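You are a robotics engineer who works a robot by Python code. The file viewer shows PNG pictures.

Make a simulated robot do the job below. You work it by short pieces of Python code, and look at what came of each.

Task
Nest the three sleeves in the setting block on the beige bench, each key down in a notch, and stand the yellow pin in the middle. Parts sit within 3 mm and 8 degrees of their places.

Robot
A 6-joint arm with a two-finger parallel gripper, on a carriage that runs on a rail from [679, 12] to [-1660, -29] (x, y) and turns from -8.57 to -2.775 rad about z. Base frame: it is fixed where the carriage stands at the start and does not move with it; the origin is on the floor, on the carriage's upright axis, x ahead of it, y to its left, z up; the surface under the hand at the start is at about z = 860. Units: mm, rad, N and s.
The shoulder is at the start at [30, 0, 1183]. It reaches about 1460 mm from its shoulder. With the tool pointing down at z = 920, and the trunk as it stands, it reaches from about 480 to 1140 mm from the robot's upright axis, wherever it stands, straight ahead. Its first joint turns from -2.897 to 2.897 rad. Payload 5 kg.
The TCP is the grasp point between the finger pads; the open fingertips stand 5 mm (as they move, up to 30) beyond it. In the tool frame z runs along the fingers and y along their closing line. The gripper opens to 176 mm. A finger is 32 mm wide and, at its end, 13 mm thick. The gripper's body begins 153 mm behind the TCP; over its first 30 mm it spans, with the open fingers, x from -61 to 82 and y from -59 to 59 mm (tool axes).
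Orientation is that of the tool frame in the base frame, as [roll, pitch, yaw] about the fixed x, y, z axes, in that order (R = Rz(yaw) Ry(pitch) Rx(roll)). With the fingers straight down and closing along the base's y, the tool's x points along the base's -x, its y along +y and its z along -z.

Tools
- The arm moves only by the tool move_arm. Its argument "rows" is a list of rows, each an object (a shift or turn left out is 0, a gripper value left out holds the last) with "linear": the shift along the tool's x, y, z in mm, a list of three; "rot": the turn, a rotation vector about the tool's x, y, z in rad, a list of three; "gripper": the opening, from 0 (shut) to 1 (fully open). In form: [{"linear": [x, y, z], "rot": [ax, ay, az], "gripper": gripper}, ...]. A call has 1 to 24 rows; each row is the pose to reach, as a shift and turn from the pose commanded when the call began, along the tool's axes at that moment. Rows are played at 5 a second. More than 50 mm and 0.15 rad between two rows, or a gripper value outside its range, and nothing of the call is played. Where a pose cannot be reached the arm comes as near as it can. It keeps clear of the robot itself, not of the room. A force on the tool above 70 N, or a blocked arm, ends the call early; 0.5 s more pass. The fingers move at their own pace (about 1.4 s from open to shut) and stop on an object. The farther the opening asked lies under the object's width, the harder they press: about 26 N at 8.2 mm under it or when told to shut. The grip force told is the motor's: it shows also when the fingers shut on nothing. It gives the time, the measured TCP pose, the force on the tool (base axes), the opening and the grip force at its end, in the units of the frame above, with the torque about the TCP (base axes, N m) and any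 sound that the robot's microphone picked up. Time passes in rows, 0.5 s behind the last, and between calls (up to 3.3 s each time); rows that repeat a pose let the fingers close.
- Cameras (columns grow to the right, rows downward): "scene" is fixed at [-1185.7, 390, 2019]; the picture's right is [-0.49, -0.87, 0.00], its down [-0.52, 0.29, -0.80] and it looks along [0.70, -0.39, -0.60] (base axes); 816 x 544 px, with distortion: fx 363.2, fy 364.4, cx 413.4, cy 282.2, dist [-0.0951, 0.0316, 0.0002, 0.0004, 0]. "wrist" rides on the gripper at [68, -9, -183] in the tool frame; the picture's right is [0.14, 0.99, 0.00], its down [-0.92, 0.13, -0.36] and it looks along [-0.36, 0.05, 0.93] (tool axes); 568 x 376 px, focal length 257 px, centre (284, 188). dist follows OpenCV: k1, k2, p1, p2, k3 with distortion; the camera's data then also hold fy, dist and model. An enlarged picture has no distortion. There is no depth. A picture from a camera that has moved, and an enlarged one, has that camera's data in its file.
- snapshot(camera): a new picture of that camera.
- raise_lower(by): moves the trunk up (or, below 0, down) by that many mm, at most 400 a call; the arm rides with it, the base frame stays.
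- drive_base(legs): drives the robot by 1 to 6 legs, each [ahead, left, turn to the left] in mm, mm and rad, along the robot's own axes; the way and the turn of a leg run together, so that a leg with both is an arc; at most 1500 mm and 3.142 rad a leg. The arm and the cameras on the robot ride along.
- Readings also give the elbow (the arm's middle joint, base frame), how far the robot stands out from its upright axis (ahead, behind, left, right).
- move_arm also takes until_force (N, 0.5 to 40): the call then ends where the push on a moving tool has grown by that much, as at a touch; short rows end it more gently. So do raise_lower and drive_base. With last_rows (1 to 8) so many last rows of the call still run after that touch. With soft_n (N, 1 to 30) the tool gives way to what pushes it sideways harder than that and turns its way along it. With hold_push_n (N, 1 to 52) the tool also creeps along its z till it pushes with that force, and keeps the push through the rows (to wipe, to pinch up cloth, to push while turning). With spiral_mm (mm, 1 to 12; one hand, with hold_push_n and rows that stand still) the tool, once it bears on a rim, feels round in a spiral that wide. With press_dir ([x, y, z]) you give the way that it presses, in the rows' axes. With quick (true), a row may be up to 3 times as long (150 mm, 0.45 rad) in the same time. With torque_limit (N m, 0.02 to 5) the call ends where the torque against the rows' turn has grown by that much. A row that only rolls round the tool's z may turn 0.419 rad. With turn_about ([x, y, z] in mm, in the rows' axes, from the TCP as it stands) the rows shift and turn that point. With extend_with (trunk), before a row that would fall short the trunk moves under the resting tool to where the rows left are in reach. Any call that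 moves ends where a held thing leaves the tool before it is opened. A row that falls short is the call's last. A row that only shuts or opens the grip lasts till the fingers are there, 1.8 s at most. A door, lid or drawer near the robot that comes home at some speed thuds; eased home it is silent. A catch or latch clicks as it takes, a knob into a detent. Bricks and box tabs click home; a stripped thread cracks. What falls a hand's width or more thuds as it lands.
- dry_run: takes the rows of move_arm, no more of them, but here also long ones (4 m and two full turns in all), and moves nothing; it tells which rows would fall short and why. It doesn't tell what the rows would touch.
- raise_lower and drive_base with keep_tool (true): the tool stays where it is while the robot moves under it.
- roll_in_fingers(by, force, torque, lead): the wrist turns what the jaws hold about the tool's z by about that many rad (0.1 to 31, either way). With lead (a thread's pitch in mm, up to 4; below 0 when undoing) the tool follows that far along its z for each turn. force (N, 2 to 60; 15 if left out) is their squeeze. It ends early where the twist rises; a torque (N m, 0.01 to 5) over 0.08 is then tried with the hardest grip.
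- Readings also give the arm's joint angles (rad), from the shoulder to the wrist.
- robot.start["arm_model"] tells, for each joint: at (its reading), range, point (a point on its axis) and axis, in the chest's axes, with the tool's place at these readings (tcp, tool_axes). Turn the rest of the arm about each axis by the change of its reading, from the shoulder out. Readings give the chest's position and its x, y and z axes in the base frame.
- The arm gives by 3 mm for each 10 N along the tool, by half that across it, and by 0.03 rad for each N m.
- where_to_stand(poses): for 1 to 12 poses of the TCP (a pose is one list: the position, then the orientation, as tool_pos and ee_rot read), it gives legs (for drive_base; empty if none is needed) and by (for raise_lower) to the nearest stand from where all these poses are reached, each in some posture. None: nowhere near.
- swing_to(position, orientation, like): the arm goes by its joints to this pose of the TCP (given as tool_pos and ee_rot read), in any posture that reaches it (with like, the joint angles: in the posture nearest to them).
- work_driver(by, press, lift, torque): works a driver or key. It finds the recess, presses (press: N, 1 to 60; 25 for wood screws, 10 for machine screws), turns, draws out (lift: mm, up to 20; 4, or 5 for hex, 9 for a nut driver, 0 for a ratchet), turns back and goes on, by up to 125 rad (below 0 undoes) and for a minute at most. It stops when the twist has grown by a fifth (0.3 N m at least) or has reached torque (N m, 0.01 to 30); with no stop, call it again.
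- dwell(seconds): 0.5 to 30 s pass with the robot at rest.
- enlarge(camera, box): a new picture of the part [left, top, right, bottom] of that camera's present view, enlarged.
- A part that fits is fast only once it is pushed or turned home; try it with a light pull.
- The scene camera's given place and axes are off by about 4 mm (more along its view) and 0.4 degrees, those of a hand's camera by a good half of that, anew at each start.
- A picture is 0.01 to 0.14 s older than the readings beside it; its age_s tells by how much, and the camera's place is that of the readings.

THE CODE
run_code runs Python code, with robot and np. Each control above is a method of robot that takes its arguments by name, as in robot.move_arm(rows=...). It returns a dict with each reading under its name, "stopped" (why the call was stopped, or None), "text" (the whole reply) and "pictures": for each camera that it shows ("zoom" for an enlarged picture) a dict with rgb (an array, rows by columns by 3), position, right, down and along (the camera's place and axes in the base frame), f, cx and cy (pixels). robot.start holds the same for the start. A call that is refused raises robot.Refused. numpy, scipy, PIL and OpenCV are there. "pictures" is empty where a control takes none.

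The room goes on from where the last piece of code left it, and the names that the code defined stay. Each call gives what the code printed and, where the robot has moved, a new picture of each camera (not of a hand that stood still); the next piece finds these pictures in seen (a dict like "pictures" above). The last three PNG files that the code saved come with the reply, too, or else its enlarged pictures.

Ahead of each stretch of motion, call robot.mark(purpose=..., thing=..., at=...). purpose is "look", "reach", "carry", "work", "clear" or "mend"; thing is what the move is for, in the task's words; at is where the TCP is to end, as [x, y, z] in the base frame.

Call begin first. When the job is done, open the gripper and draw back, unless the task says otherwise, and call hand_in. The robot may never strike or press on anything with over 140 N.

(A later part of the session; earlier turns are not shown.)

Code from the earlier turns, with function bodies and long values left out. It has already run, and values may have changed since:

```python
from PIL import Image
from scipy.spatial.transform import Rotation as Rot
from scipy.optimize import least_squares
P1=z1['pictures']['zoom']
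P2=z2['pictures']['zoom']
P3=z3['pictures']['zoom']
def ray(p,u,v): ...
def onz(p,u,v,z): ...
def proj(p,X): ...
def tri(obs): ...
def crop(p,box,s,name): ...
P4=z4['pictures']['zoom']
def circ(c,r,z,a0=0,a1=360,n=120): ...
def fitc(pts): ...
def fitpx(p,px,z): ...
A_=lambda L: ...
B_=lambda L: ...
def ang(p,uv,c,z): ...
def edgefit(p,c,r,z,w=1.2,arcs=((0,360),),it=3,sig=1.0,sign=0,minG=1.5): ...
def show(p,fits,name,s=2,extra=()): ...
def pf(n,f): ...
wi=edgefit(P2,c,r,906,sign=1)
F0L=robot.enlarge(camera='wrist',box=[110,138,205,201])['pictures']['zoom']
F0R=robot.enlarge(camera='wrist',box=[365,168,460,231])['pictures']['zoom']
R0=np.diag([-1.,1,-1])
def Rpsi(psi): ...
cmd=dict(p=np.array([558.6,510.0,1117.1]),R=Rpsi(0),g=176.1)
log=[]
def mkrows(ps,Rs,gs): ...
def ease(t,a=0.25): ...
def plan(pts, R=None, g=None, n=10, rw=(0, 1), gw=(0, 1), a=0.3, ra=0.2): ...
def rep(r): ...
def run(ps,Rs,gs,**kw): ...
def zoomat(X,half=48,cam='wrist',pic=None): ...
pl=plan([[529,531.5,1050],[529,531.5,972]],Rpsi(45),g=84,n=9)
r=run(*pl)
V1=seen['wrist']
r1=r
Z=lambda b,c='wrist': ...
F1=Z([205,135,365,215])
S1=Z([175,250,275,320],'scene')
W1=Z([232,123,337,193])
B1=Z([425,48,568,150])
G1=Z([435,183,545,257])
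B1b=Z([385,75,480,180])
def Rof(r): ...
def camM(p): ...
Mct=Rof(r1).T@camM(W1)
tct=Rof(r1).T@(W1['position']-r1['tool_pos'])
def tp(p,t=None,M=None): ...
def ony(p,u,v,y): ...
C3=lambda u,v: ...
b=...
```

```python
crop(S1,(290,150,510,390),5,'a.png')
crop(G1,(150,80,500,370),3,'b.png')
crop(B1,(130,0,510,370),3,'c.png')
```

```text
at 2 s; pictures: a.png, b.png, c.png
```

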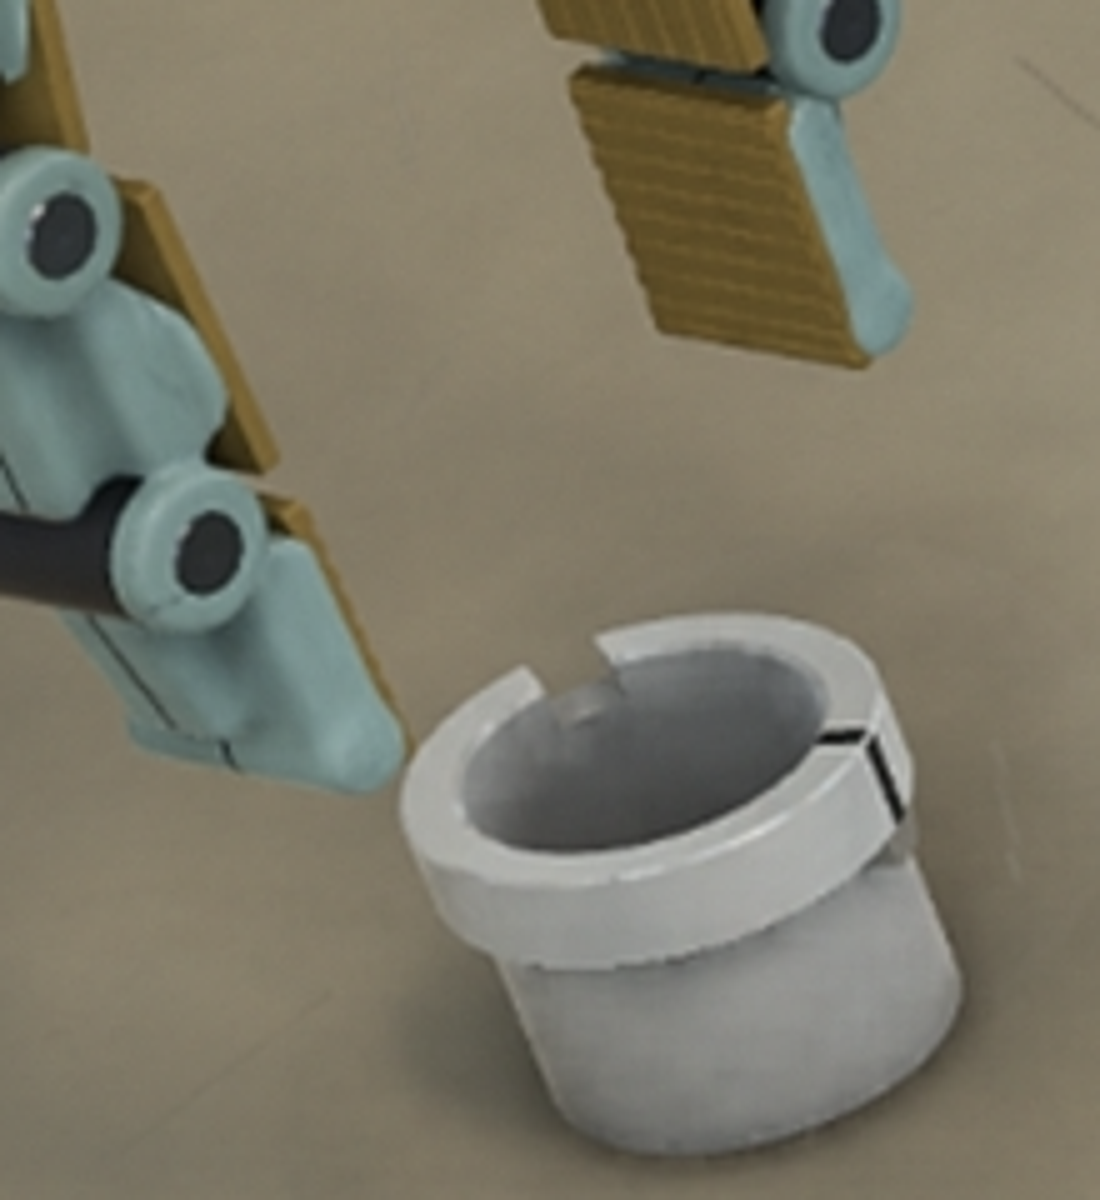

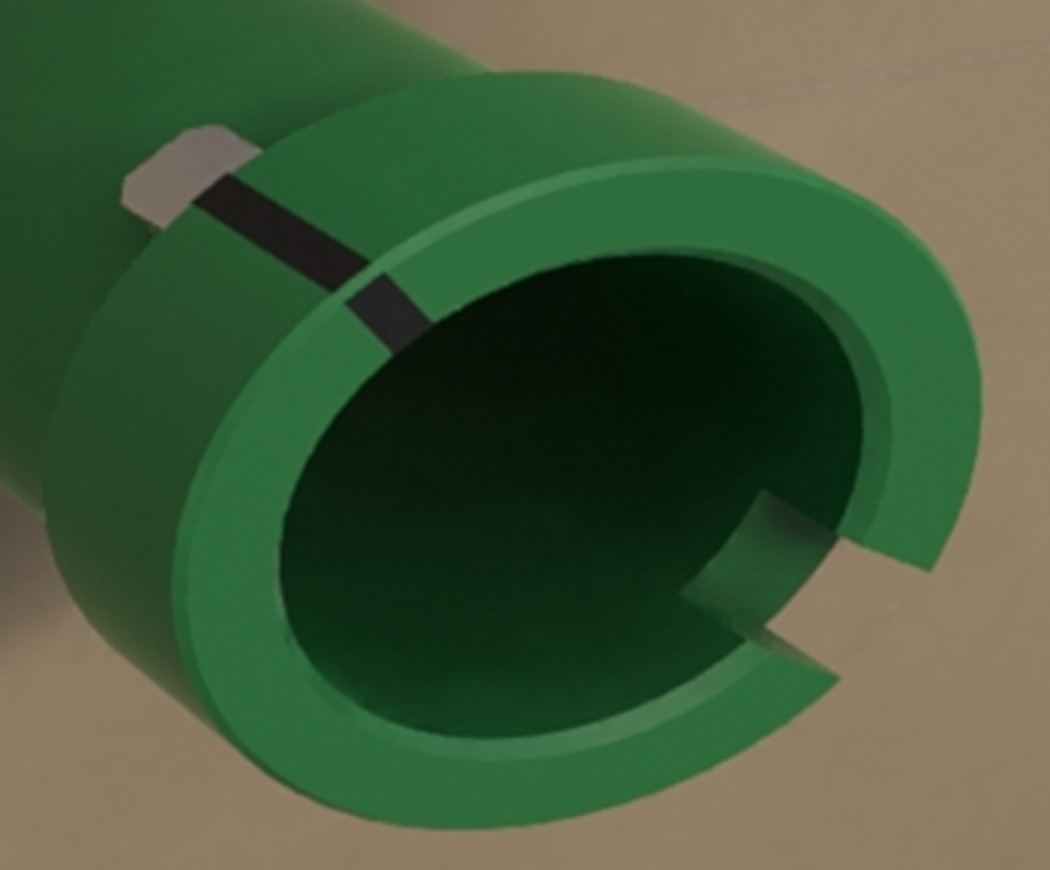

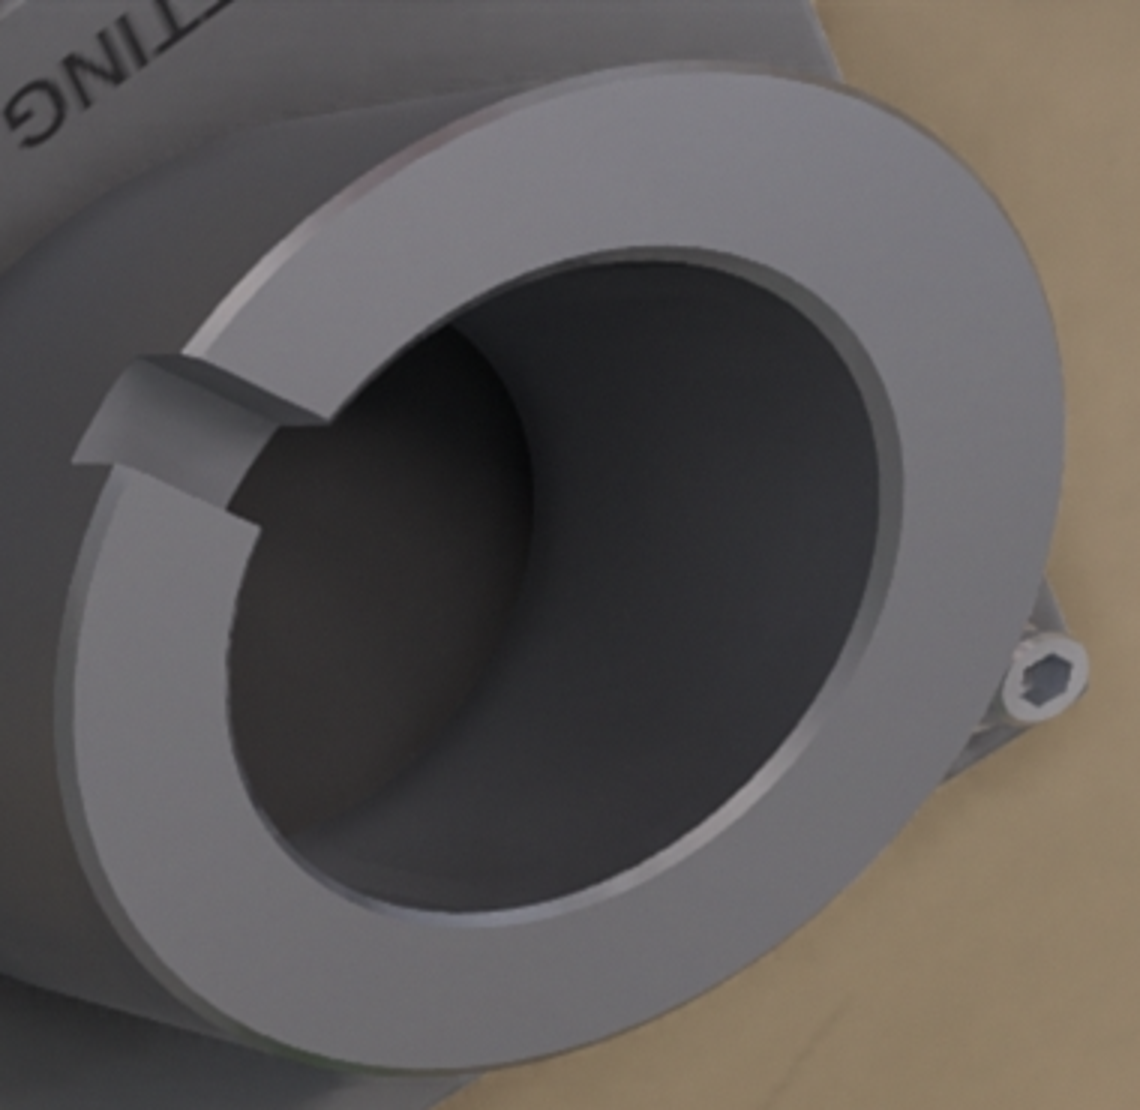

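```python
def cr(x0,y0,s): return lambda u,v:(x0+(u+.5)/s-.5,y0+(v+.5)/s-.5)
cS=cr(290,150,5);cG=cr(150,80,3);cB=cr(130,0,3);cA=cr(320,200,4);cW=cr(420,70,6)
# obs: name, view id, picture, uv
OBS=[('wn1',0,P2,(268,311)),('wn1',1,W1,(166.5,308.5)),('wn1','s',S1,cS(594,637)),
('wn2',0,P2,(303,307)),('wn2',1,W1,(204,337)),('wn2','s',S1,cS(526,666)),
('wk',0,P2,(189,137)),('wk',1,W1,(248.5,66)),('wk','s',S1,cS(841,737)),
('gn1',0,P3,(461,102)),('gn1',1,G1,cG(931,572)),('gn2',0,P3,(467,145)),('gn2',1,G1,cG(840,680)),
('gk',0,P3,(257,181)),('gk',1,G1,cG(389,313)),('gk','s',S1,(131.5,480.5)),
('b1',0,P4,(95,94)),('b1',1,B1b,(194,59)),('b1','s',P1,cA(641,183)),
('b2',0,P4,(459,143)),('b2',1,B1b,(351,331)),('b2','s',P1,cA(89,355)),
('b3',1,B1,cB(1046,678)),('b3','s',P1,cA(138,670)),
('bn1',1,B1,cB(329,420)),('bn1','s',P1,cA(442,221)),('bn2',1,B1,cB(261,528)),('bn2','s',P1,cA(474,235)),
]
# finger-tip corners: view, picture, uv, sx, sy, half opening, tip id
FOB=[(0,F0L,(350,51),1,-1,88,0),(0,F0L,(355,294),-1,-1,88,0),(0,F0R,(228,61),1,1,88,0),(0,F0R,(157,286),-1,1,88,0),
(1,F1,C3(342,280),1,-1,41.8,1),(1,F1,C3(315,665),-1,-1,41.8,1),(1,F1,C3(1413,426),1,1,41.8,1),(1,F1,C3(1333,798),-1,1,41.8,1)]
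FS=[(1,S1,cS(864,369),1,-1,41.8,1),(1,S1,cS(658,333),-1,-1,41.8,1),(1,S1,cS(414,745),1,1,41.8,1)]
VIEW={0:P2,1:W1}
t_nom=np.array([68,-9.4,-183.5]);M_nom=Rot.from_matrix((Mct+Rof(robot.start).T@camM(P2))/2).as_matrix()
def pj(p,C,M,X):
    c=M.T@(X-C);return np.array([p['cx']+p['f']*c[0]/c[2],p['cy']+p['f']*c[1]/c[2]])
def BA(verbose=True):
    global cal
    names=sorted(set(o[0] for o in OBS));vs=sorted(VIEW)
    X0=[tri([(o[2],*o[3]) for o in OBS if o[0]==n])[0] for n in names]
    nt=max(f[-1] for f in FOB)+1
    x0=np.r_[np.zeros(12+6*len(vs)),0.5,16,[5]+[27]*(nt-1),np.ravel(X0)]
    def un(x):
        d=dict(t=t_nom+x[:3],M=Rot.from_rotvec(x[3:6]/1000).as_matrix()@M_nom,sC=P1['position']+x[6:9],sM=Rot.from_rotvec(x[9:12]/1000).as_matrix()@camM(P1),T={})
        for i,v in enumerate(vs):
            R=camM(VIEW[v])@M_nom.T;p=VIEW[v]['position']-R@t_nom;e=x[12+6*i:18+6*i]
            d['T'][v]=(p+e[:3],Rot.from_rotvec(e[3:]/1000).as_matrix()@R)
        k=12+6*len(vs);d['dy'],d['hw']=x[k:k+2];d['tip']=x[k+2:k+2+nt];d['X']=dict(zip(names,x[k+2+nt:].reshape(-1,3)));return d
    def res(x):
        d=un(x);o=[]
        for n,v,p,uv in OBS:
            if v=='s':C,M=d['sC'],d['sM']
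            else:
                T,R=d['T'][v];C,M=T+R@d['t'],R@d['M']
            o+=list((pj(p,C,M,d['X'][n])-uv)/0.8)
        for v,p,uv,sx,sy,h,i in FOB:o+=list((pj(p,d['t'],d['M'],np.array([sx*d['hw'],sy*(h+d['dy']),d['tip'][i]]))-uv)/1.5)
        for v,p,uv,sx,sy,h,i in FS:
            T,R=d['T'][v];o+=list((pj(p,d['sC'],d['sM'],T+R@np.array([sx*d['hw'],sy*(h+d['dy']),d['tip'][i]]))-uv)/0.8)
        o+=list(x[:3]/1.5)+list(x[3:6]/3)+list(x[6:9]/4)+list(x[9:12]/6)
        for i in range(len(vs)):o+=list(x[12+6*i:15+6*i]/0.4)+list(x[15+6*i:18+6*i]/1.0)
        o+=[(d['dy']-0.5)/0.7,(d['hw']-16)/0.4,(d['tip'][0]-4.5)/1]
        return np.array(o)
    f=least_squares(res,x0,loss='soft_l1',f_scale=2);cal=un(f.x)
    sd=np.sqrt(np.diag(np.linalg.inv(f.jac.T@f.jac)))
    if verbose:
        print('cost',f.cost,len(f.fun),'max',np.abs(f.fun).max(),np.argmax(np.abs(f.fun))//2);print('wrist',np.round(f.x[:6],2),np.round(sd[:6],2),'scene',np.round(f.x[6:12],2))
        print('views',np.round(f.x[12:12+6*len(vs)].reshape(-1,6),2));print('dy,hw,tip',cal['dy'],cal['hw'],cal['tip'])
        for n in names:print(n,np.round(cal['X'][n],2))
        for v in vs:print(v,np.round(cal['T'][v][0],2))
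BA()
def toolpose(p):
    R=camM(p)@M_nom.T;return p['position']-R@t_nom,R
def fix(p,v=None):
    q=dict(p)
    if v=='s':C,M=cal['sC'],cal['sM']
    elif v=='t':C,M=cal['t'],cal['M']
    else:
        T,R=toolpose(p) if v is None else cal['T'][v];C,M=T+R@cal['t'],R@cal['M']
    q['position']=C;q['right'],q['down'],q['along']=M.T;return q
```

```text
cost 45.54033250323156 105 max 10.583393042991531 25
wrist [-0.03 -0.74  1.22  1.97 -2.42  0.65] [0.47 0.53 0.98 2.1  2.22 1.22] scene [ 0.77 -1.86 -1.24 -0.46 -0.97 -2.44]
views [[ 0.6   0.03  0.04 -0.08 -0.71 -0.7 ]
 [-0.61 -0.01 -0.03 -0.    0.36  0.47]]
dy,hw,tip 0.6855918062067078 16.15644520891084 [ 3.88769221 27.52486005]
b1 [391.17 555.03 872.65]
b2 [388.95 657.52 872.81]
b3 [286.51 655.66 873.23]
bn1 [349.51 579.95 905.83]
bn2 [354.62 586.25 901.1 ]
gk [399.02 699.35 922.63]
gn1 [377.54 739.64 923.56]
gn2 [385.4  744.67 923.45]
wk [519.38 505.78 908.28]
wn1 [559.79 532.53 907.91]
wn2 [557.65 541.39 907.82]
0 [ 558.79  509.69 1117.27]
1 [529.42 531.03 972.17]
at 2 s; pictures: none, as the robot has not moved
```

```python
OBS=[o for o in OBS if not(o[0] in('bn1','bn2') and o[1]=='s')]+[('bn2','s',P1,cA(442,221)),('bn1','s',P1,cA(474,235))]
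BA()
W=fix(W1,1);w=edgefit(W,[530.3,529.8],22.4,907.2,sign=1,w=0.8);pf('white',w)
print('key',ang(W,(248.5,66),w['c'],908.2),'notch',ang(W,(166.5,308.5),w['c'],908),ang(W,(204,337),w['c'],908))
T,R=cal['T'][1];print('white in tool',R.T@(np.r_[w['c'],908.2]-T))
def zat(p,uv,xy):
    d=ray(p,*uv);t=(np.array(xy)-p['position'][:2])@d[:2]/(d[:2]@d[:2]);return p['position'][2]+t*d[2]
G=fix(G1,1);c,rr_,_=fitpx(G,[cG(*q) for q in[(660,255),(862,420),(480,738),(650,695),(800,295),(340,690)]],922.3)
g=edgefit(G,c,rr_,922.3,sign=1,w=0.6,arcs=((10,190),));pf('green',g)
ka=np.radians(ang(G,cG(389,313),g['c'],923.2)[0]);xy=g['c']+26.3*np.array([np.cos(ka),np.sin(ka)])
print(np.degrees(ka),'stripe top/bot, key bot',zat(G,cG(353,278),xy),zat(G,cG(209,187),xy),zat(G,cG(160,150),xy))
B=fix(B1,1)
for z in(901,903):
    print(z,fitpx(B,[cB(*q) for q in[(660,245),(903,490),(470,927),(226,680),(329,420),(261,528),(800,290),(760,810),(290,860)]],z))
for z in (858,860,862): print(z,'white bottom',fitpx(W,[(179,150),(283,245),(384,150),(210,216),(354,216)],z))
S=fix(S1,'s');xy=w['c']+30*np.array([np.cos(-2.005),np.sin(-2.005)]);print(zat(S,cS(869,739),xy),zat(S,cS(899,820),xy))
```

```text
cost 14.63131484651522 105 max 1.6247839677212994 38
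wrist [-0.05 -0.68  1.22  2.19 -2.32  0.81] [0.46 0.52 0.98 2.1  2.21 1.21] scene [ 0.63 -2.57 -1.26 -0.62 -1.04 -1.96]
views [[ 0.61  0.04  0.03 -0.09 -0.73 -0.72]
 [-0.62 -0.02 -0.02 -0.02  0.38  0.4 ]]
dy,hw,tip 0.6813743235262664 16.1560919637239 [ 3.88752389 27.52247555]
b1 [391.17 555.02 872.65]
b2 [388.97 657.51 872.78]
b3 [286.55 655.65 873.21]
bn1 [348.26 580.79 903.56]
bn2 [355.83 585.52 903.37]
gk [399.05 699.35 922.6 ]
gn1 [377.59 739.64 923.53]
gn2 [385.45 744.67 923.42]
wk [519.37 505.76 908.3 ]
wn1 [559.78 532.51 907.93]
wn2 [557.64 541.37 907.83]
0 [ 558.79  509.71 1117.25]
1 [529.42 531.02 972.18]
white [530.62 529.55] r 22.34 z 907.2 res 0.025 171 170
key (np.float64(-115.3), np.float64(26.3)) notch (np.float64(5.9), np.float64(29.2)) (np.float64(23.6), np.float64(29.5))
white in tool [ 0.11266349 -1.63432175 63.99228775]
green [394.67 721.12] r 18.73 z 922.3 res 0.03 90 88
-78.3 stripe top/bot, key bot 922.7528022573115 909.1491121751427 903.8393767922552
901 (array([336.88702295, 607.42826101]), np.float64(27.30251886562121), np.float64(0.29708221895691367))
903 (array([338.07873807, 606.39661938]), np.float64(27.08718813099552), np.float64(0.29473917754131684))
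858 white bottom (array([530.70212162, 529.87753849]), np.float64(22.359021352607122), np.float64(0.03313007906325781))
860 white bottom (array([530.41408813, 529.51842179]), np.float64(22.20824580005342), np.float64(0.03290667009122262))
862 white bottom (array([530.12605464, 529.15930509]), np.float64(22.057470247502504), np.float64(0.03268326111916521))
907.6759038794216 894.0042540334373
at 2 s; pictures: none, as the robot has not moved
```

```python
def grasp(goal,gclose,n=5,R=None):
    ps,Rs,gs=plan([[goal[0],goal[1],(cmd['p'][2]+goal[2])/2+10],goal],R,n=n,a=0.4)
    ps=list(ps)+[ps[-1]];Rs=Rs+[Rs[-1]];gs=gs+[gclose]
    return run(ps,Rs,gs)
robot.mark(purpose='reach',thing='white sleeve',at=[530.2,530.1,927.2])
r=grasp([530.2,530.1,927.2],48)
W2=Z([225,125,345,215]);S2=Z([190,262,270,316],'scene')
```

```text
{'stopped': None, 'time': 4.5, 'tool_pos': [530.3, 531.6, 926.0], 'ee_rot': [-3.139, 0.005, -2.359], 'wrist_force': [0.0, 0.2, -0.1], 'ft_torque': [-0.01, -0.01, 0.0], 'opening': 58.8, 'finger_force': 25.3, 'joint angles': [-0.817, 0.709, 0.0, 1.918, -0.005, 0.511, 0.038], 'chest position': [0.2, -0.7, 1183.0]}
cmd [530.2 530.1 927.2] ["joints allow a turn about the tool's z of: [2.967, -2.967]"]
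at 4 s; pictures: scene, wrist, 018_zoom.png, 019_zoom.png
```

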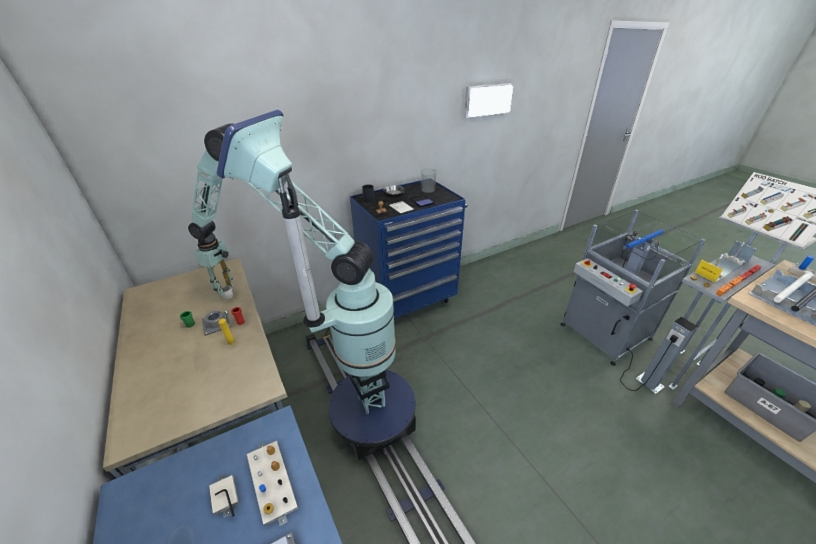

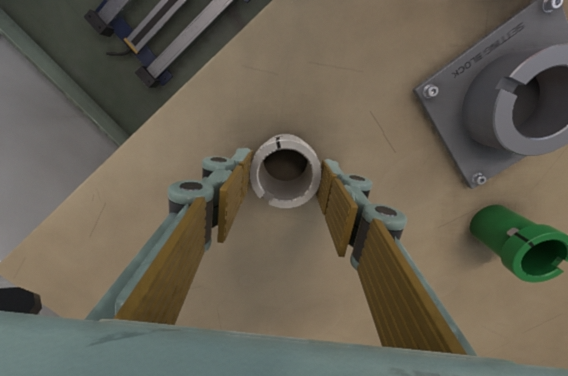

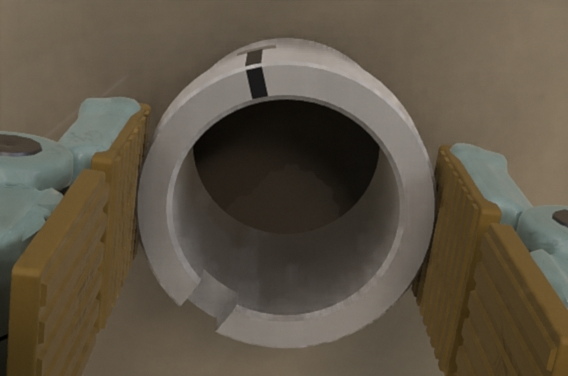

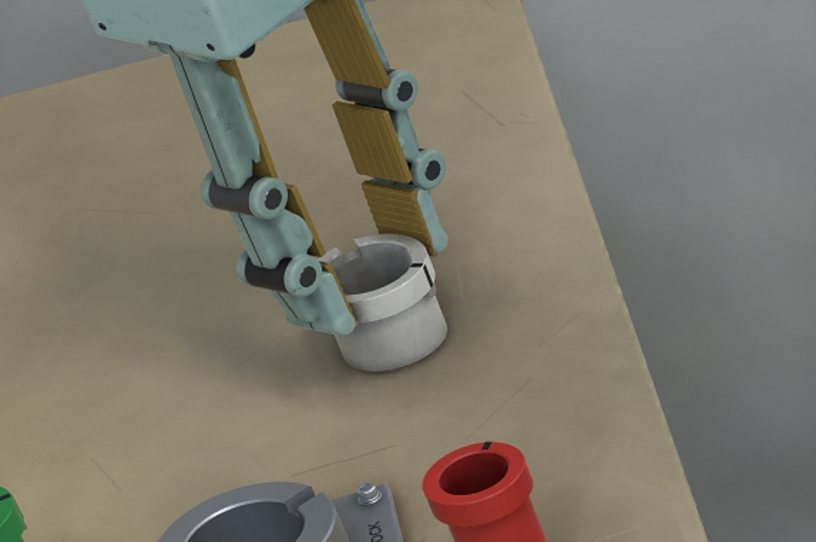

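```python
r2=r
B2a=Z([410,60,525,136]);B2b=Z([440,150,535,213]);G2=Z([473,220,568,285])
print(toolpose(W2)[0],Rot.from_matrix(toolpose(W2)[1]@Rpsi(45).T).as_rotvec())
for n,p in(('b1',B2a),('bn1',B2a),('bn2',B2a),('b2',B2b),('gk',G2),('gn1',G2),('gn2',G2)):print(n,proj(fix(p),cal['X'][n]))
W=fix(W2);w=edgefit(W,[530.6,529.5],22.4,907.2,sign=1,w=1.2);pf('white',w)
T,R=toolpose(W2);print('white in tool',R.T@(np.r_[w['c'],908.2]-T))
show(W,[w],'b.png')
Image.fromarray(np.vstack([np.hstack([B2a['rgb'],B2b['rgb']]),np.hstack([G2['rgb'],W2['rgb']])])).save('a.png')
crop(S2,(260,170,470,380),5,'c.png')
```

```text
[530.04204642 530.13203726 926.76687697] [ 0.00243614 -0.00554666 -0.00343997]
b1 [[108.97176939 160.08138633]]
bn1 [[560.73145741 126.02319527]]
bn2 [[519.86086257 185.23376276]]
b2 [[242.10428643 182.0673769 ]]
gk [[343.85912571 141.15616261]]
gn1 [[581.57114794 253.03085336]]
gn2 [[536.13965691 299.52708148]]
white [529.71 529.63] r 22.47 z 907.2 res 0.029 170 169
white in tool [ 0.69473013 -0.07929998 18.56346712]
at 4 s; pictures: b.png, a.png, c.png
```

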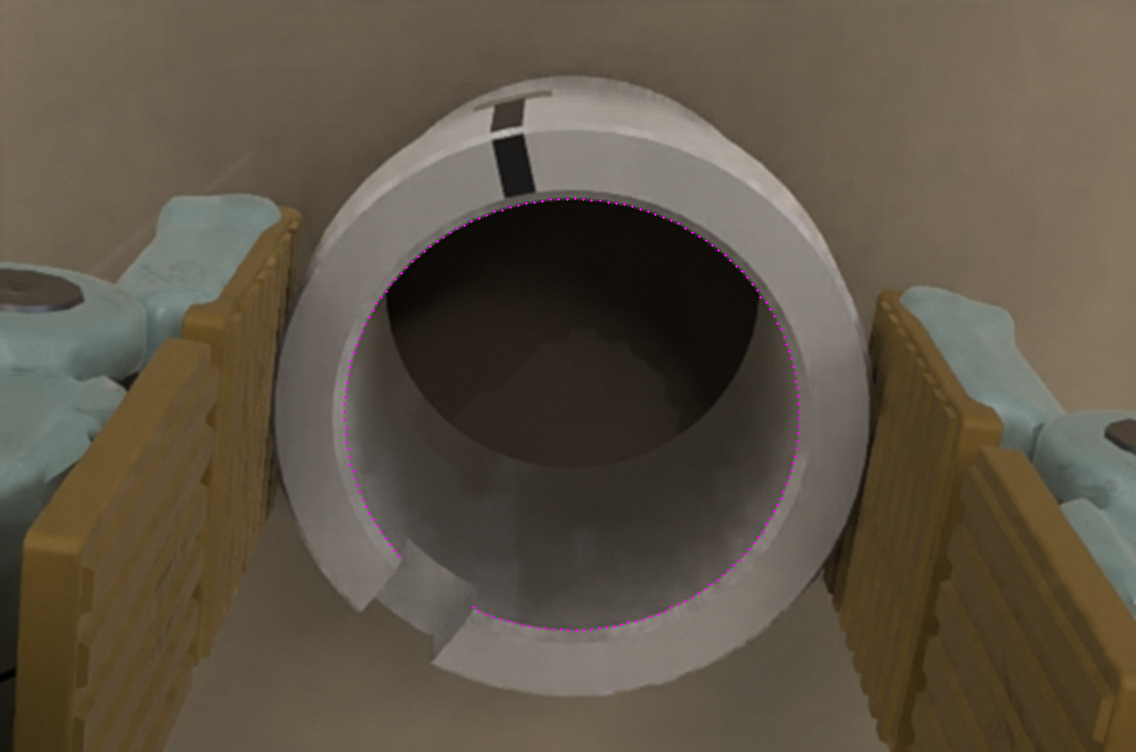

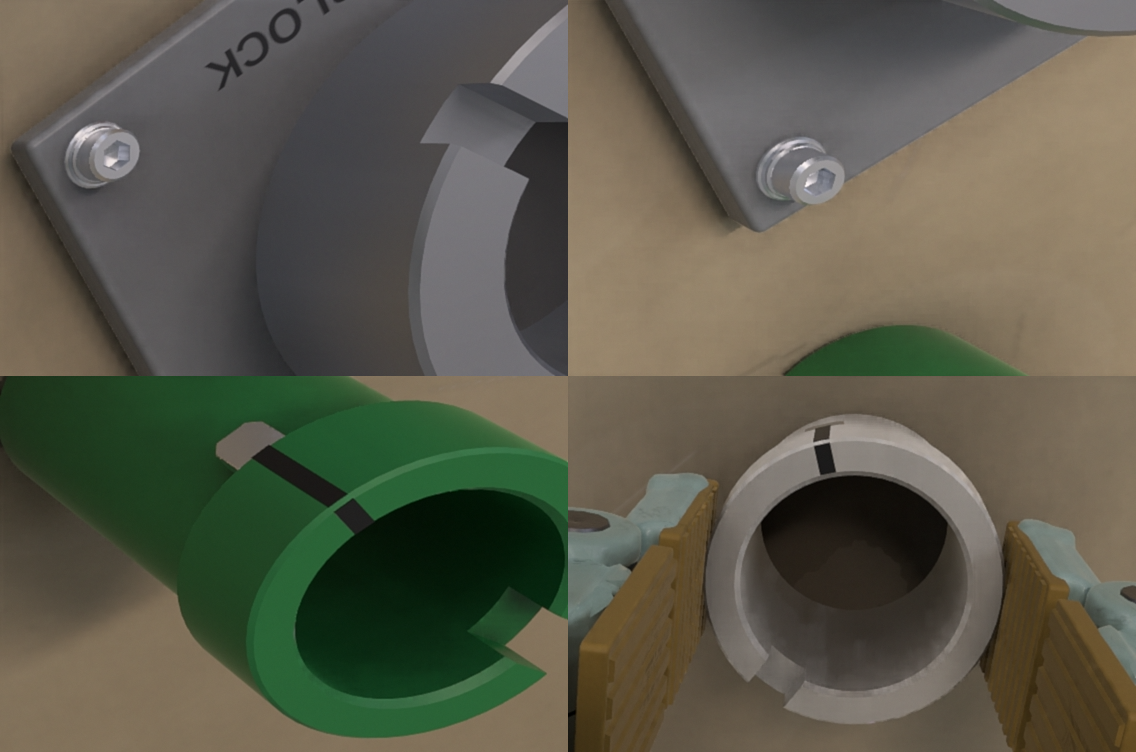

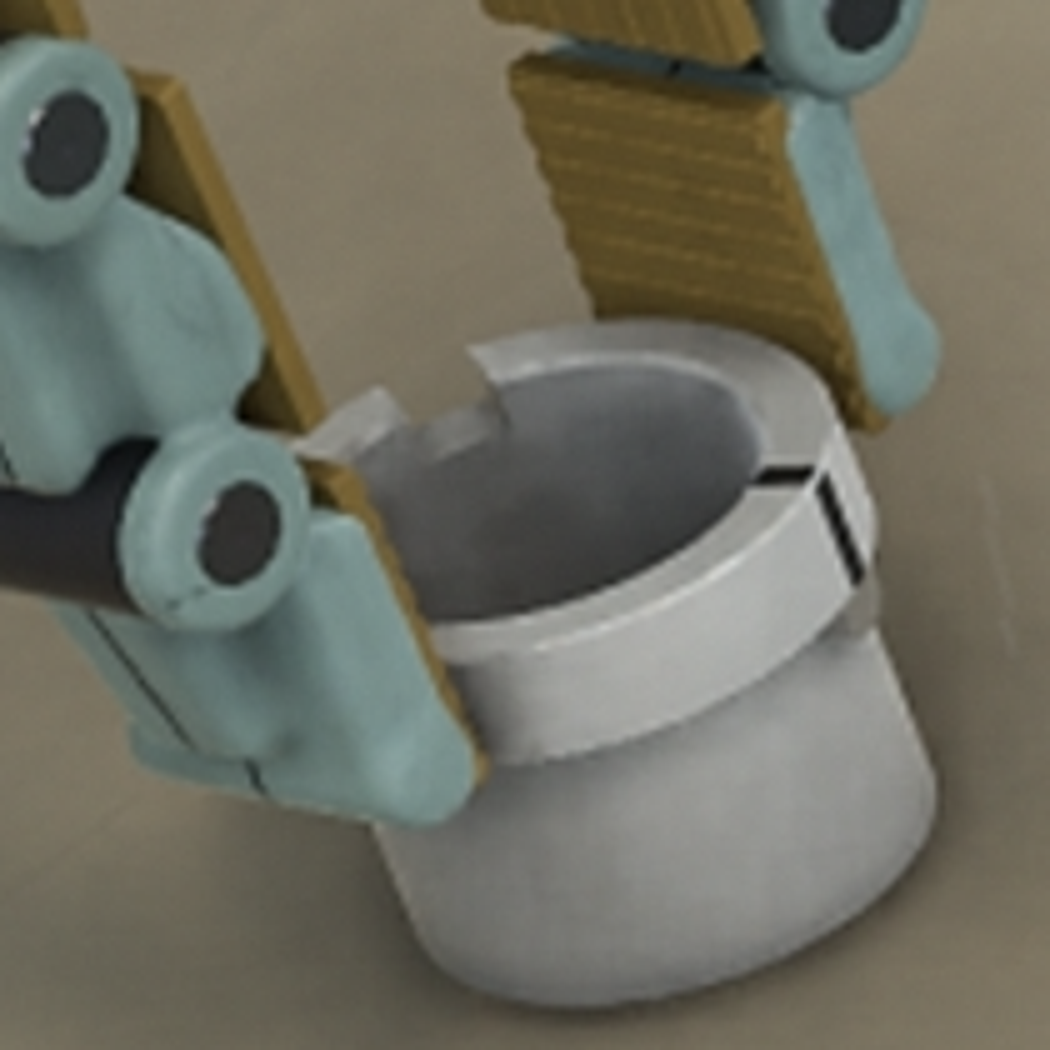

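```python
import inspect
SP,SR=0.5,2.0
def BA(verbose=True):
    global cal
    names=sorted(set(o[0] for o in OBS));vs=sorted(VIEW)
    X0=[tri([(o[2],*o[3]) for o in OBS if o[0]==n])[0] for n in names]
    nt=max(f[-1] for f in FOB)+1
    x0=np.r_[np.zeros(12+6*len(vs)),0.5,16,[5]+[27]*(nt-1),np.ravel(X0)]
    def un(x):
        d=dict(t=t_nom+x[:3],M=Rot.from_rotvec(x[3:6]/1000).as_matrix()@M_nom,sC=P1['position']+x[6:9],sM=Rot.from_rotvec(x[9:12]/1000).as_matrix()@camM(P1),T={})
        for i,v in enumerate(vs):
            p,R=TP[v];e=x[12+6*i:18+6*i]
            d['T'][v]=(p+e[:3],Rot.from_rotvec(e[3:]/1000).as_matrix()@R)
        k=12+6*len(vs);d['dy'],d['hw']=x[k:k+2];d['tip']=x[k+2:k+2+nt];d['X']=dict(zip(names,x[k+2+nt:].reshape(-1,3)));return d
    TP={v:toolpose(VIEW[v]) for v in vs}
    def res(x):
        d=un(x);o=[]
        for n,v,p,uv in OBS:
            if v=='s':C,M=d['sC'],d['sM']
            else:
                T,R=d['T'][v];C,M=T+R@d['t'],R@d['M']
            o+=list((pj(p,C,M,d['X'][n])-uv)/0.8)
        for v,p,uv,sx,sy,h,i in FOB:o+=list((pj(p,d['t'],d['M'],np.array([sx*d['hw'],sy*(h+d['dy']),d['tip'][i]]))-uv)/1.5)
        for v,p,uv,sx,sy,h,i in FS:
            T,R=d['T'][v];o+=list((pj(p,d['sC'],d['sM'],T+R@np.array([sx*d['hw'],sy*(h+d['dy']),d['tip'][i]]))-uv)/0.8)
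        o+=list(x[:3]/1.5)+list(x[3:6]/3)+list(x[6:9]/4)+list(x[9:12]/6)
        for i in range(len(vs)):o+=list(x[12+6*i:15+6*i]/SP)+list(x[15+6*i:18+6*i]/SR)
        o+=[(d['dy']-0.5)/0.7,(d['hw']-16)/0.4,(d['tip'][0]-4.5)/1]
        return np.array(o)
    f=least_squares(res,x0,loss='soft_l1',f_scale=2);cal=un(f.x)
    sd=np.sqrt(np.diag(np.linalg.inv(f.jac.T@f.jac)))
    if verbose:
        print('cost',f.cost,len(f.fun),'max',np.abs(f.fun).max(),np.argmax(np.abs(f.fun))//2,len(OBS));print('wrist',np.round(f.x[:6],2),np.round(sd[:6],2),'scene',np.round(f.x[6:12],2))
        print('views',np.round(f.x[12:12+6*len(vs)].reshape(-1,6),2));print('dy,hw,tip',cal['dy'],cal['hw'],cal['tip'])
        print({n:np.round(cal['X'][n],2).tolist() for n in names})
        print({v:np.round(cal['T'][v][0],2).tolist() for v in vs})
VIEW[2]=W2
OBS+=[('b1',2,B2a,(115,154.5)),('bn2',2,B2a,(529,179)),('b2',2,B2b,(251,181)),('gk',2,G2,(355,140)),('gn2',2,G2,(545.5,297))]
c2=cr(0,0,2);cS2=cr(260,170,5)
FOB+=[(2,W2,c2(302,210),1,-1,29.4,2),(2,W2,c2(879,289),1,1,29.4,2)]
FS+=[(2,S2,cS2(872,435),1,-1,29.4,2),(2,S2,cS2(490,775),1,1,29.4,2)]
BA()
zb=(cal['X']['bn1'][2]+cal['X']['bn2'][2])/2
B=fix(B1,1);bc,br,e=fitpx(B,[cB(*q) for q in[(660,245),(903,490),(470,927),(226,680),(329,420),(261,528),(800,284),(760,810),(290,863)]],zb);print(zb,bc,br,e)
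print('notch',[ang(B,cB(*q),bc,zb) for q in[(329,420),(261,528),(197,357),(127,468)]])
print(tri([(fix(P1,'s'),*cA(138,670)),(B,*cB(1046,678))]),(cal['X']['b1']+cal['X']['b3'])/2)
W=fix(W2,2);w=edgefit(W,[530.3,529.5],22.4,907.2,sign=1,w=1.2);pf('white',w)
T,R=cal['T'][2];print('white in tool',R.T@(np.r_[w['c'],908.2]-T),ang(W,c2(514,166),w['c'],908.2))
```

```text
cost 20.81159754703797 129 max 1.909209870932879 42 33
wrist [-0.82 -0.65  1.54  2.23  0.63  0.67] [0.44 0.53 0.99 2.14 2.17 1.2 ] scene [ 1.91 -2.22 -1.28 -1.32 -0.88 -1.78]
views [[ 0.4  -0.09  0.09 -0.36 -1.51 -1.13]
 [-0.95 -0.11  0.26 -0.06  1.24  0.51]
 [ 0.3   0.24 -0.33 -0.38 -0.24 -0.29]]
dy,hw,tip 0.37438436190709184 16.04537753233722 [ 3.77609373 27.29231047 29.56846673]
{'b1': [390.83, 554.72, 873.24], 'b2': [388.78, 657.13, 873.51], 'b3': [286.3, 655.24, 873.77], 'bn1': [348.06, 580.52, 904.09], 'bn2': [355.62, 585.22, 903.88], 'gk': [398.82, 698.92, 922.89], 'gn1': [377.21, 739.6, 923.27], 'gn2': [384.91, 744.91, 922.73], 'wk': [518.88, 505.6, 908.96], 'wn1': [559.13, 532.24, 908.58], 'wn2': [557.0, 541.08, 908.44]}
{0: [558.59, 509.58, 1117.31], 1: [529.08, 530.93, 972.46], 2: [530.34, 530.37, 926.43]}
903.9868323621797 [338.12283848 605.83530897] 27.06363440275931 0.25103249106230957
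notch [(np.float64(-68.7), np.float64(27.1)), (np.float64(-49.7), np.float64(27.1)), (np.float64(-65.5), np.float64(39.9)), (np.float64(-52.4), np.float64(40.1))]
(array([286.24124553, 655.065696  , 873.6325988 ]), [array([-0.5, -0. ]), array([-0.5, -0.9])]) [338.56398847 604.97553873 873.50393825]
white [529.94 529.76] r 22.36 z 907.2 res 0.028 170 169
white in tool [ 0.81522846 -0.09935572 18.22963879] (np.float64(-115.3), np.float64(26.3))
at 4 s; pictures: none, as the robot has not moved
```

```python
robot.mark(purpose='carry',thing='white sleeve',at=[338.2,606.1,936])
pl=plan([[530.2,530.1,1010],[400,582,1015],[338.2,606.1,1005],[338.2,606.1,981]],Rpsi(101.3),n=13,rw=(0.12,0.95))
r=run(*pl);r3=r
H3=Z([222,95,352,215]);S3=Z([180,275,260,340],'scene')
```

```text
{'stopped': None, 'time': 6.3, 'tool_pos': [428.6, 570.4, 1002.5], 'ee_rot': [-3.132, 0.002, -1.84], 'wrist_force': [-0.2, 0.2, -0.7], 'ft_torque': [-0.06, -0.05, 0.02], 'opening': 58.8, 'finger_force': 25.2, 'joint angles': [-0.963, 0.579, 0.0, 1.97, -0.016, 0.586, -0.325], 'chest position': [0.4, -0.5, 1183.0]}
cmd [338.2 606.1 981. ] ["out of reach, approached as far as the arm can: row 8 (row 8: the arm would meet the robot's body; short by 23.0 mm and 0.105 rad)", "joints allow a turn about the tool's z of: [3.316, -2.618]"]
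at 6 s; pictures: scene, wrist, 025_zoom.png, 026_zoom.png
```

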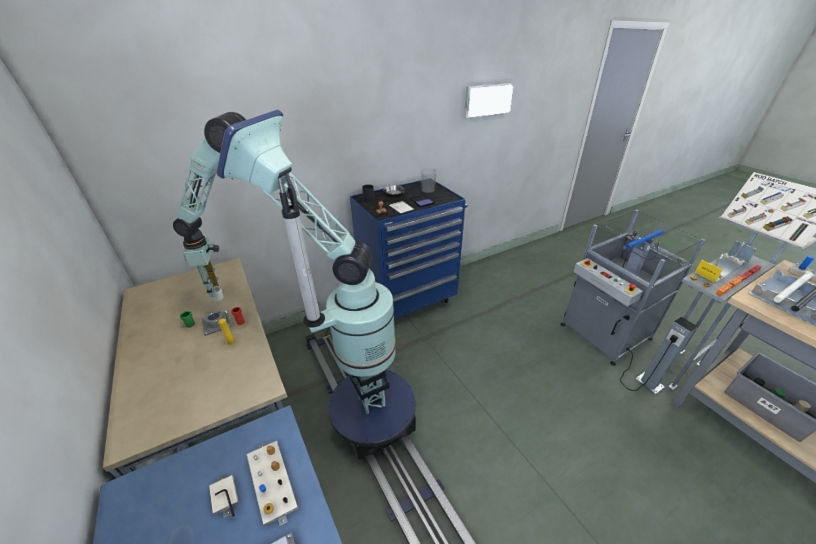

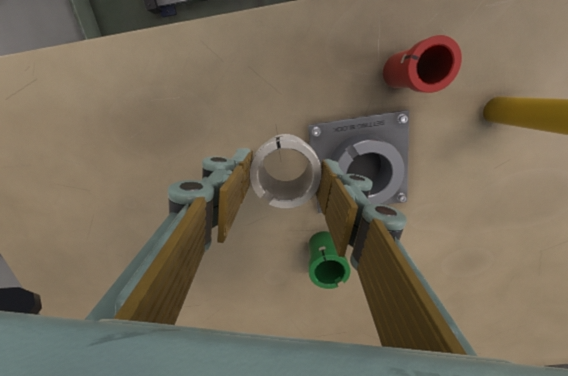

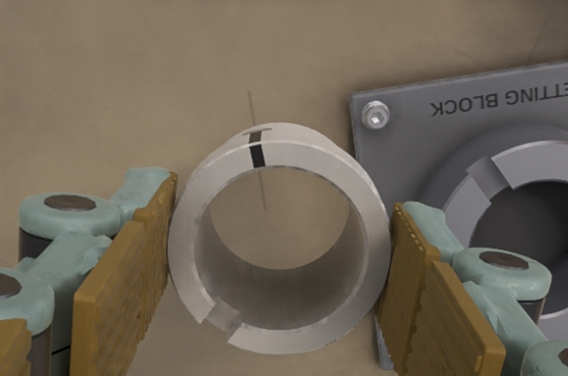

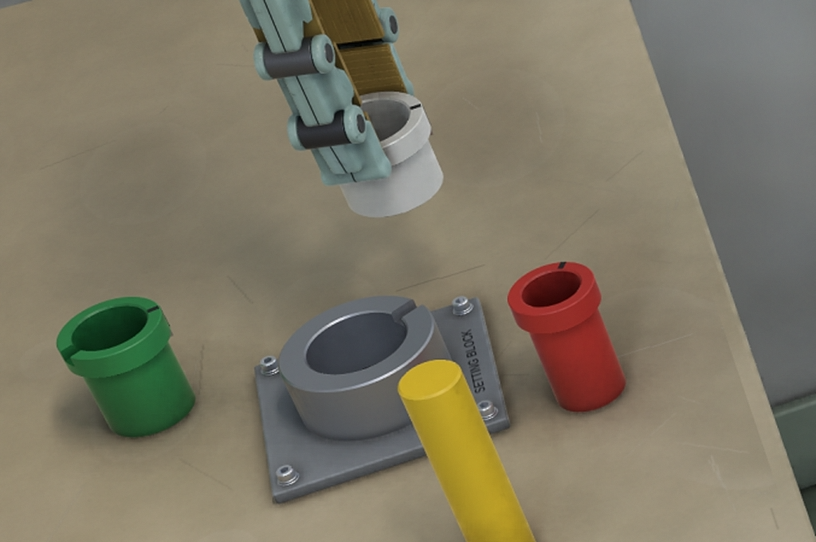

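```python
B3=Z([325,135,425,210]);B3b=Z([305,90,415,163]);R3=Z([375,30,475,96]);G3=Z([282,228,378,292]);Y3=Z([473,80,568,143])
Image.fromarray(np.vstack([np.hstack([B3['rgb'],B3b['rgb']]),np.hstack([R3['rgb'],G3['rgb']])])).save('a.png')
Image.fromarray(Y3['rgb']).save('b.png')
def pose(p,psi): return list(map(float,p))+Rot.from_matrix(Rpsi(psi)).as_euler('xyz').tolist()
poses=[pose([338,606,981],101),pose([338,606,935],101),pose([394,721,941],50),pose([394,721,1020],50),pose([338,606,1030],200),pose([338,606,949],200),pose([286,501,956],150),pose([286,501,1050],150),pose([338,606,1050],87),pose([170,558,990],87),pose([170,558,1110],87),pose([338,606,1110],87)]
print(robot.where_to_stand(poses=poses))
print(r['text'])
```

```text
{'stopped': None, 'text': 'legs: [[-89.3, -1.6, 0.0]]\nby: 200.0', 'legs': [[-89.3, -1.6, 0.0]], 'by': 200.0, 'pictures': {}}
time: 6.3
tool_pos: [428.6, 570.4, 1002.5]
ee_rot: [-3.132, 0.002, -1.84]
wrist_force: [-0.2, 0.2, -0.7]
ft_torque: [-0.06, -0.05, 0.02]
opening: 58.8
finger_force: 25.2
joint angles: [-0.963, 0.579, 0.0, 1.97, -0.016, 0.586, -0.325]
elbow: [251.2, 324.3, 1702.6]
out of reach, approached as far as the arm can: row 8 (row 8: the arm would meet the robot's body; short by 23.0 mm and 0.105 rad)
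joints allow a turn about the tool's z of: [3.316, -2.618]
trunk travel left (down, up): [-150.0, 200.0]
robot x, y, heading: [0.0, -1.2, 0.0]
stands out: [912.0, 1893.0, 642.0, 247.0]
chest position: [0.4, -0.5, 1183.0]
chest axes: [[1.0, -0.0001, -0.0002], [0.0001, 1.0, -0.0002], [0.0002, 0.0002, 1.0]]
at 6 s; pictures: scene, wrist, a.png, b.png
```

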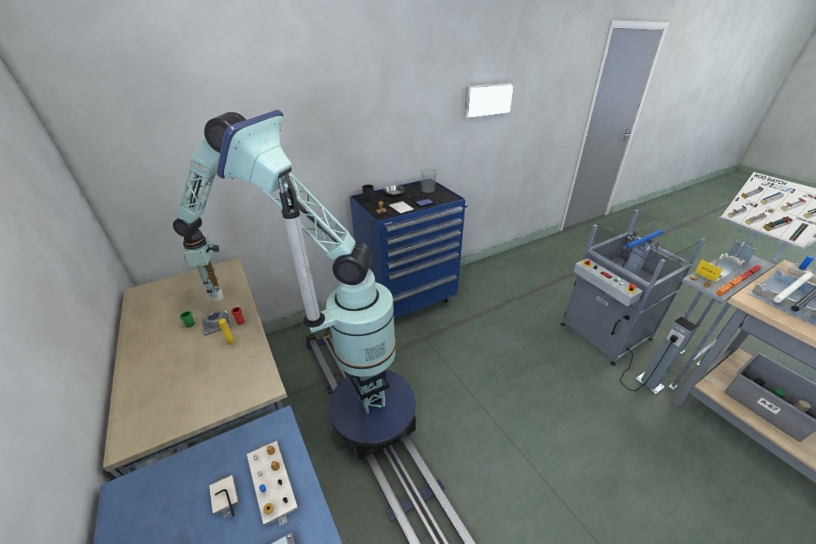

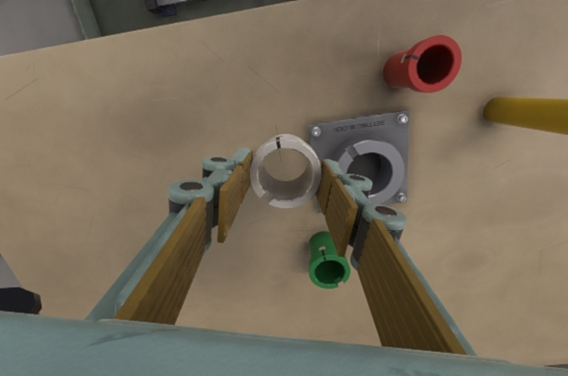

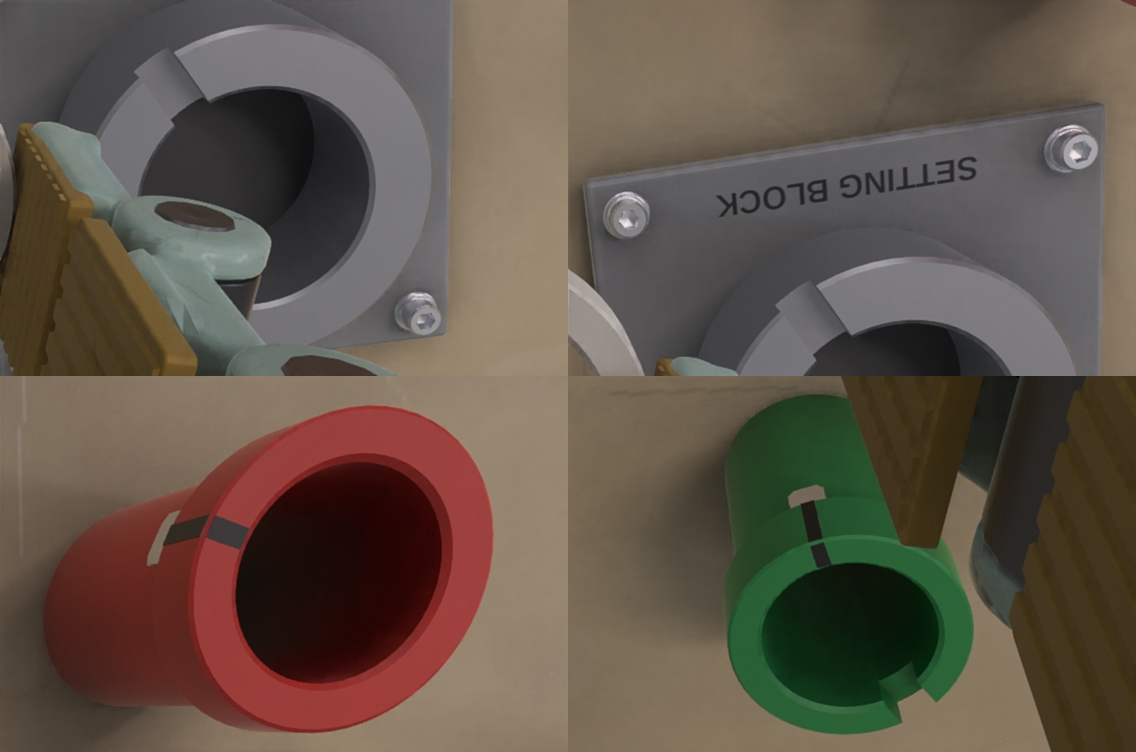

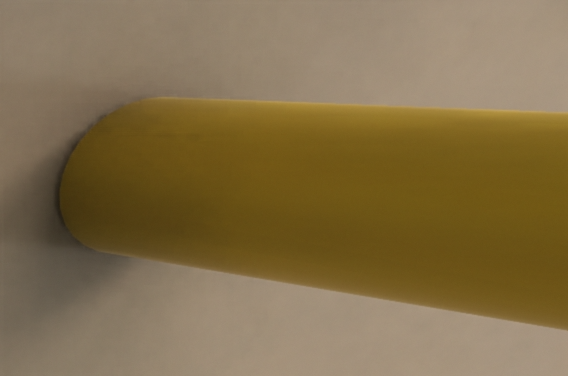

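```python
VIEW[3]=B3
OBS+=[('b1',3,B3b,(59,217.5)),('b4',3,B3b,(511,152)),('b4','s',P1,cA(713,485)),('b3',3,B3,(424,319)),('bn1',3,B3,(208,100)),('bn2',3,B3,(173,124)),
('gk',3,G3,(253,179.5)),('gn1',3,G3,(370,327)),('gn2',3,G3,(333,347)),('rk',3,R3,(228,156)),('rk','s',P1,cA(934,83))]
BA()
am=robot.start['arm_model']
def fk(r):
    q=np.array(r['joint angles'])-am['at'];R=np.array(am['tool_axes']).T;p=np.array(am['tcp'])
    for i in range(6,-1,-1):
        Q=Rot.from_rotvec(np.array(am['axis'][i])*q[i]).as_matrix();o=np.array(am['point'][i]);p=o+Q@(p-o);R=Q@R
    A=np.array(r['chest axes']).T;return r['chest position']+A@p,A@R
def rv(R,psi): return np.round(Rot.from_matrix(R@Rpsi(psi).T).as_rotvec()*1000,1)
for v,rr,psi in((0,robot.start,0),(1,r1,45),(2,r2,45),(3,r3,74.6)):
    print(v,'fk',np.round(fk(rr)[0],1),rv(fk(rr)[1],psi),'read',rr['tool_pos'],rv(Rof(rr),psi),'cam',np.round(toolpose(VIEW[v])[0],1),rv(toolpose(VIEW[v])[1],psi),'ba',rv(cal['T'][v][1],psi))
robot.mark(purpose='carry',thing='white sleeve',at=[338.2,606.1,936])
r=robot.drive_base(legs=[[0,0,0.7]],keep_tool=True);print(r['text']);r4=r
```

```text
cost 27.637037047932292 157 max 2.5665199550536313 68 44
wrist [-1.   -0.91  1.48  1.3   1.74  0.18] [0.41 0.47 0.97 1.9  1.94 1.14] scene [ 1.6  -2.22 -0.74 -1.82 -0.66 -1.48]
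views [[ 0.4  -0.26  0.27 -0.18 -1.04 -0.12]
 [-1.28 -0.13  0.37  0.45  0.93  1.62]
 [-0.02  0.19 -0.25 -0.13 -0.07  0.87]
 [ 0.46  0.24 -0.38 -0.84 -0.24 -3.06]]
dy,hw,tip 0.40936958597317397 16.045505710318977 [ 3.84237629 27.47465741 29.74720658]
{'b1': [390.26, 554.46, 873.25], 'b2': [388.02, 657.11, 873.46], 'b3': [285.56, 654.88, 873.97], 'b4': [287.27, 552.98, 873.58], 'bn1': [347.4, 580.35, 904.1], 'bn2': [355.2, 584.85, 904.24], 'gk': [398.07, 699.0, 922.88], 'gn1': [376.1, 740.21, 922.82], 'gn2': [384.06, 745.04, 922.74], 'rk': [306.54, 491.24, 937.4], 'wk': [518.56, 505.55, 908.9], 'wn1': [558.79, 532.27, 908.5], 'wn2': [556.65, 541.11, 908.37]}
{0: [558.58, 509.41, 1117.5], 1: [528.75, 530.9, 972.57], 2: [530.02, 530.32, 926.52], 3: [428.6, 568.4, 1002.97]}
0 fk [ 558.6  509.7 1118.1] [ 0.4 -0.4  0.1] read [559.2, 510.7, 1117.0] [-0.6  1.  -0.4] cam [ 558.2  509.7 1117.2] [0.2 1.1 0.5] ba [-0.   0.1  0.4]
1 fk [528.7 531.7 972.8] [-4.3 -1.3 -1.5] read [528.3, 532.0, 972.3] [-3.2 -1.8 -1.8] cam [530.  531.  972.2] [-3.7 -2.5 -2.7] ba [-3.2 -1.5 -1.1]
2 fk [529.8 530.3 926.5] [ 1.  -4.2 -1.9] read [530.3, 531.6, 926.0] [ 1.7 -5.4 -2.8] cam [530.  530.1 926.8] [ 2.4 -5.5 -3.4] ba [ 2.3 -5.6 -2.6]
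3 fk [ 430.   568.6 1003.9] [  0.2 -10.9  -0.7] read [428.6, 570.4, 1002.5] [-0.6 -9.8 -0.4] cam [ 428.1  568.2 1003.4] [-2.1 -9.4 -0.2] ba [-2.9 -9.7 -3.3]
time: 12.5
tool_pos: [425.9, 572.9, 1001.4]
ee_rot: [-3.139, 0.001, -1.832]
wrist_force: [0.1, 0.1, -0.3]
ft_torque: [0.02, 0.01, 0.0]
opening: 58.8
finger_force: 25.7
joint angles: [-0.234, 0.571, 0.0, 1.993, 0.0, 0.576, -0.367]
elbow: [252.7, 333.8, 1706.5]
trunk travel left (down, up): [-150.0, 200.0]
robot x, y, heading: [0.9, 1.2, 0.709]
stands out: [787.0, 1543.0, 1309.0, 683.0]
chest position: [0.3, -0.7, 1183.1]
chest axes: [[0.7595, 0.6505, 0.0], [-0.6505, 0.7595, 0.0001], [0.0001, 0.0, 1.0]]
at 12 s; pictures: scene, wrist
```

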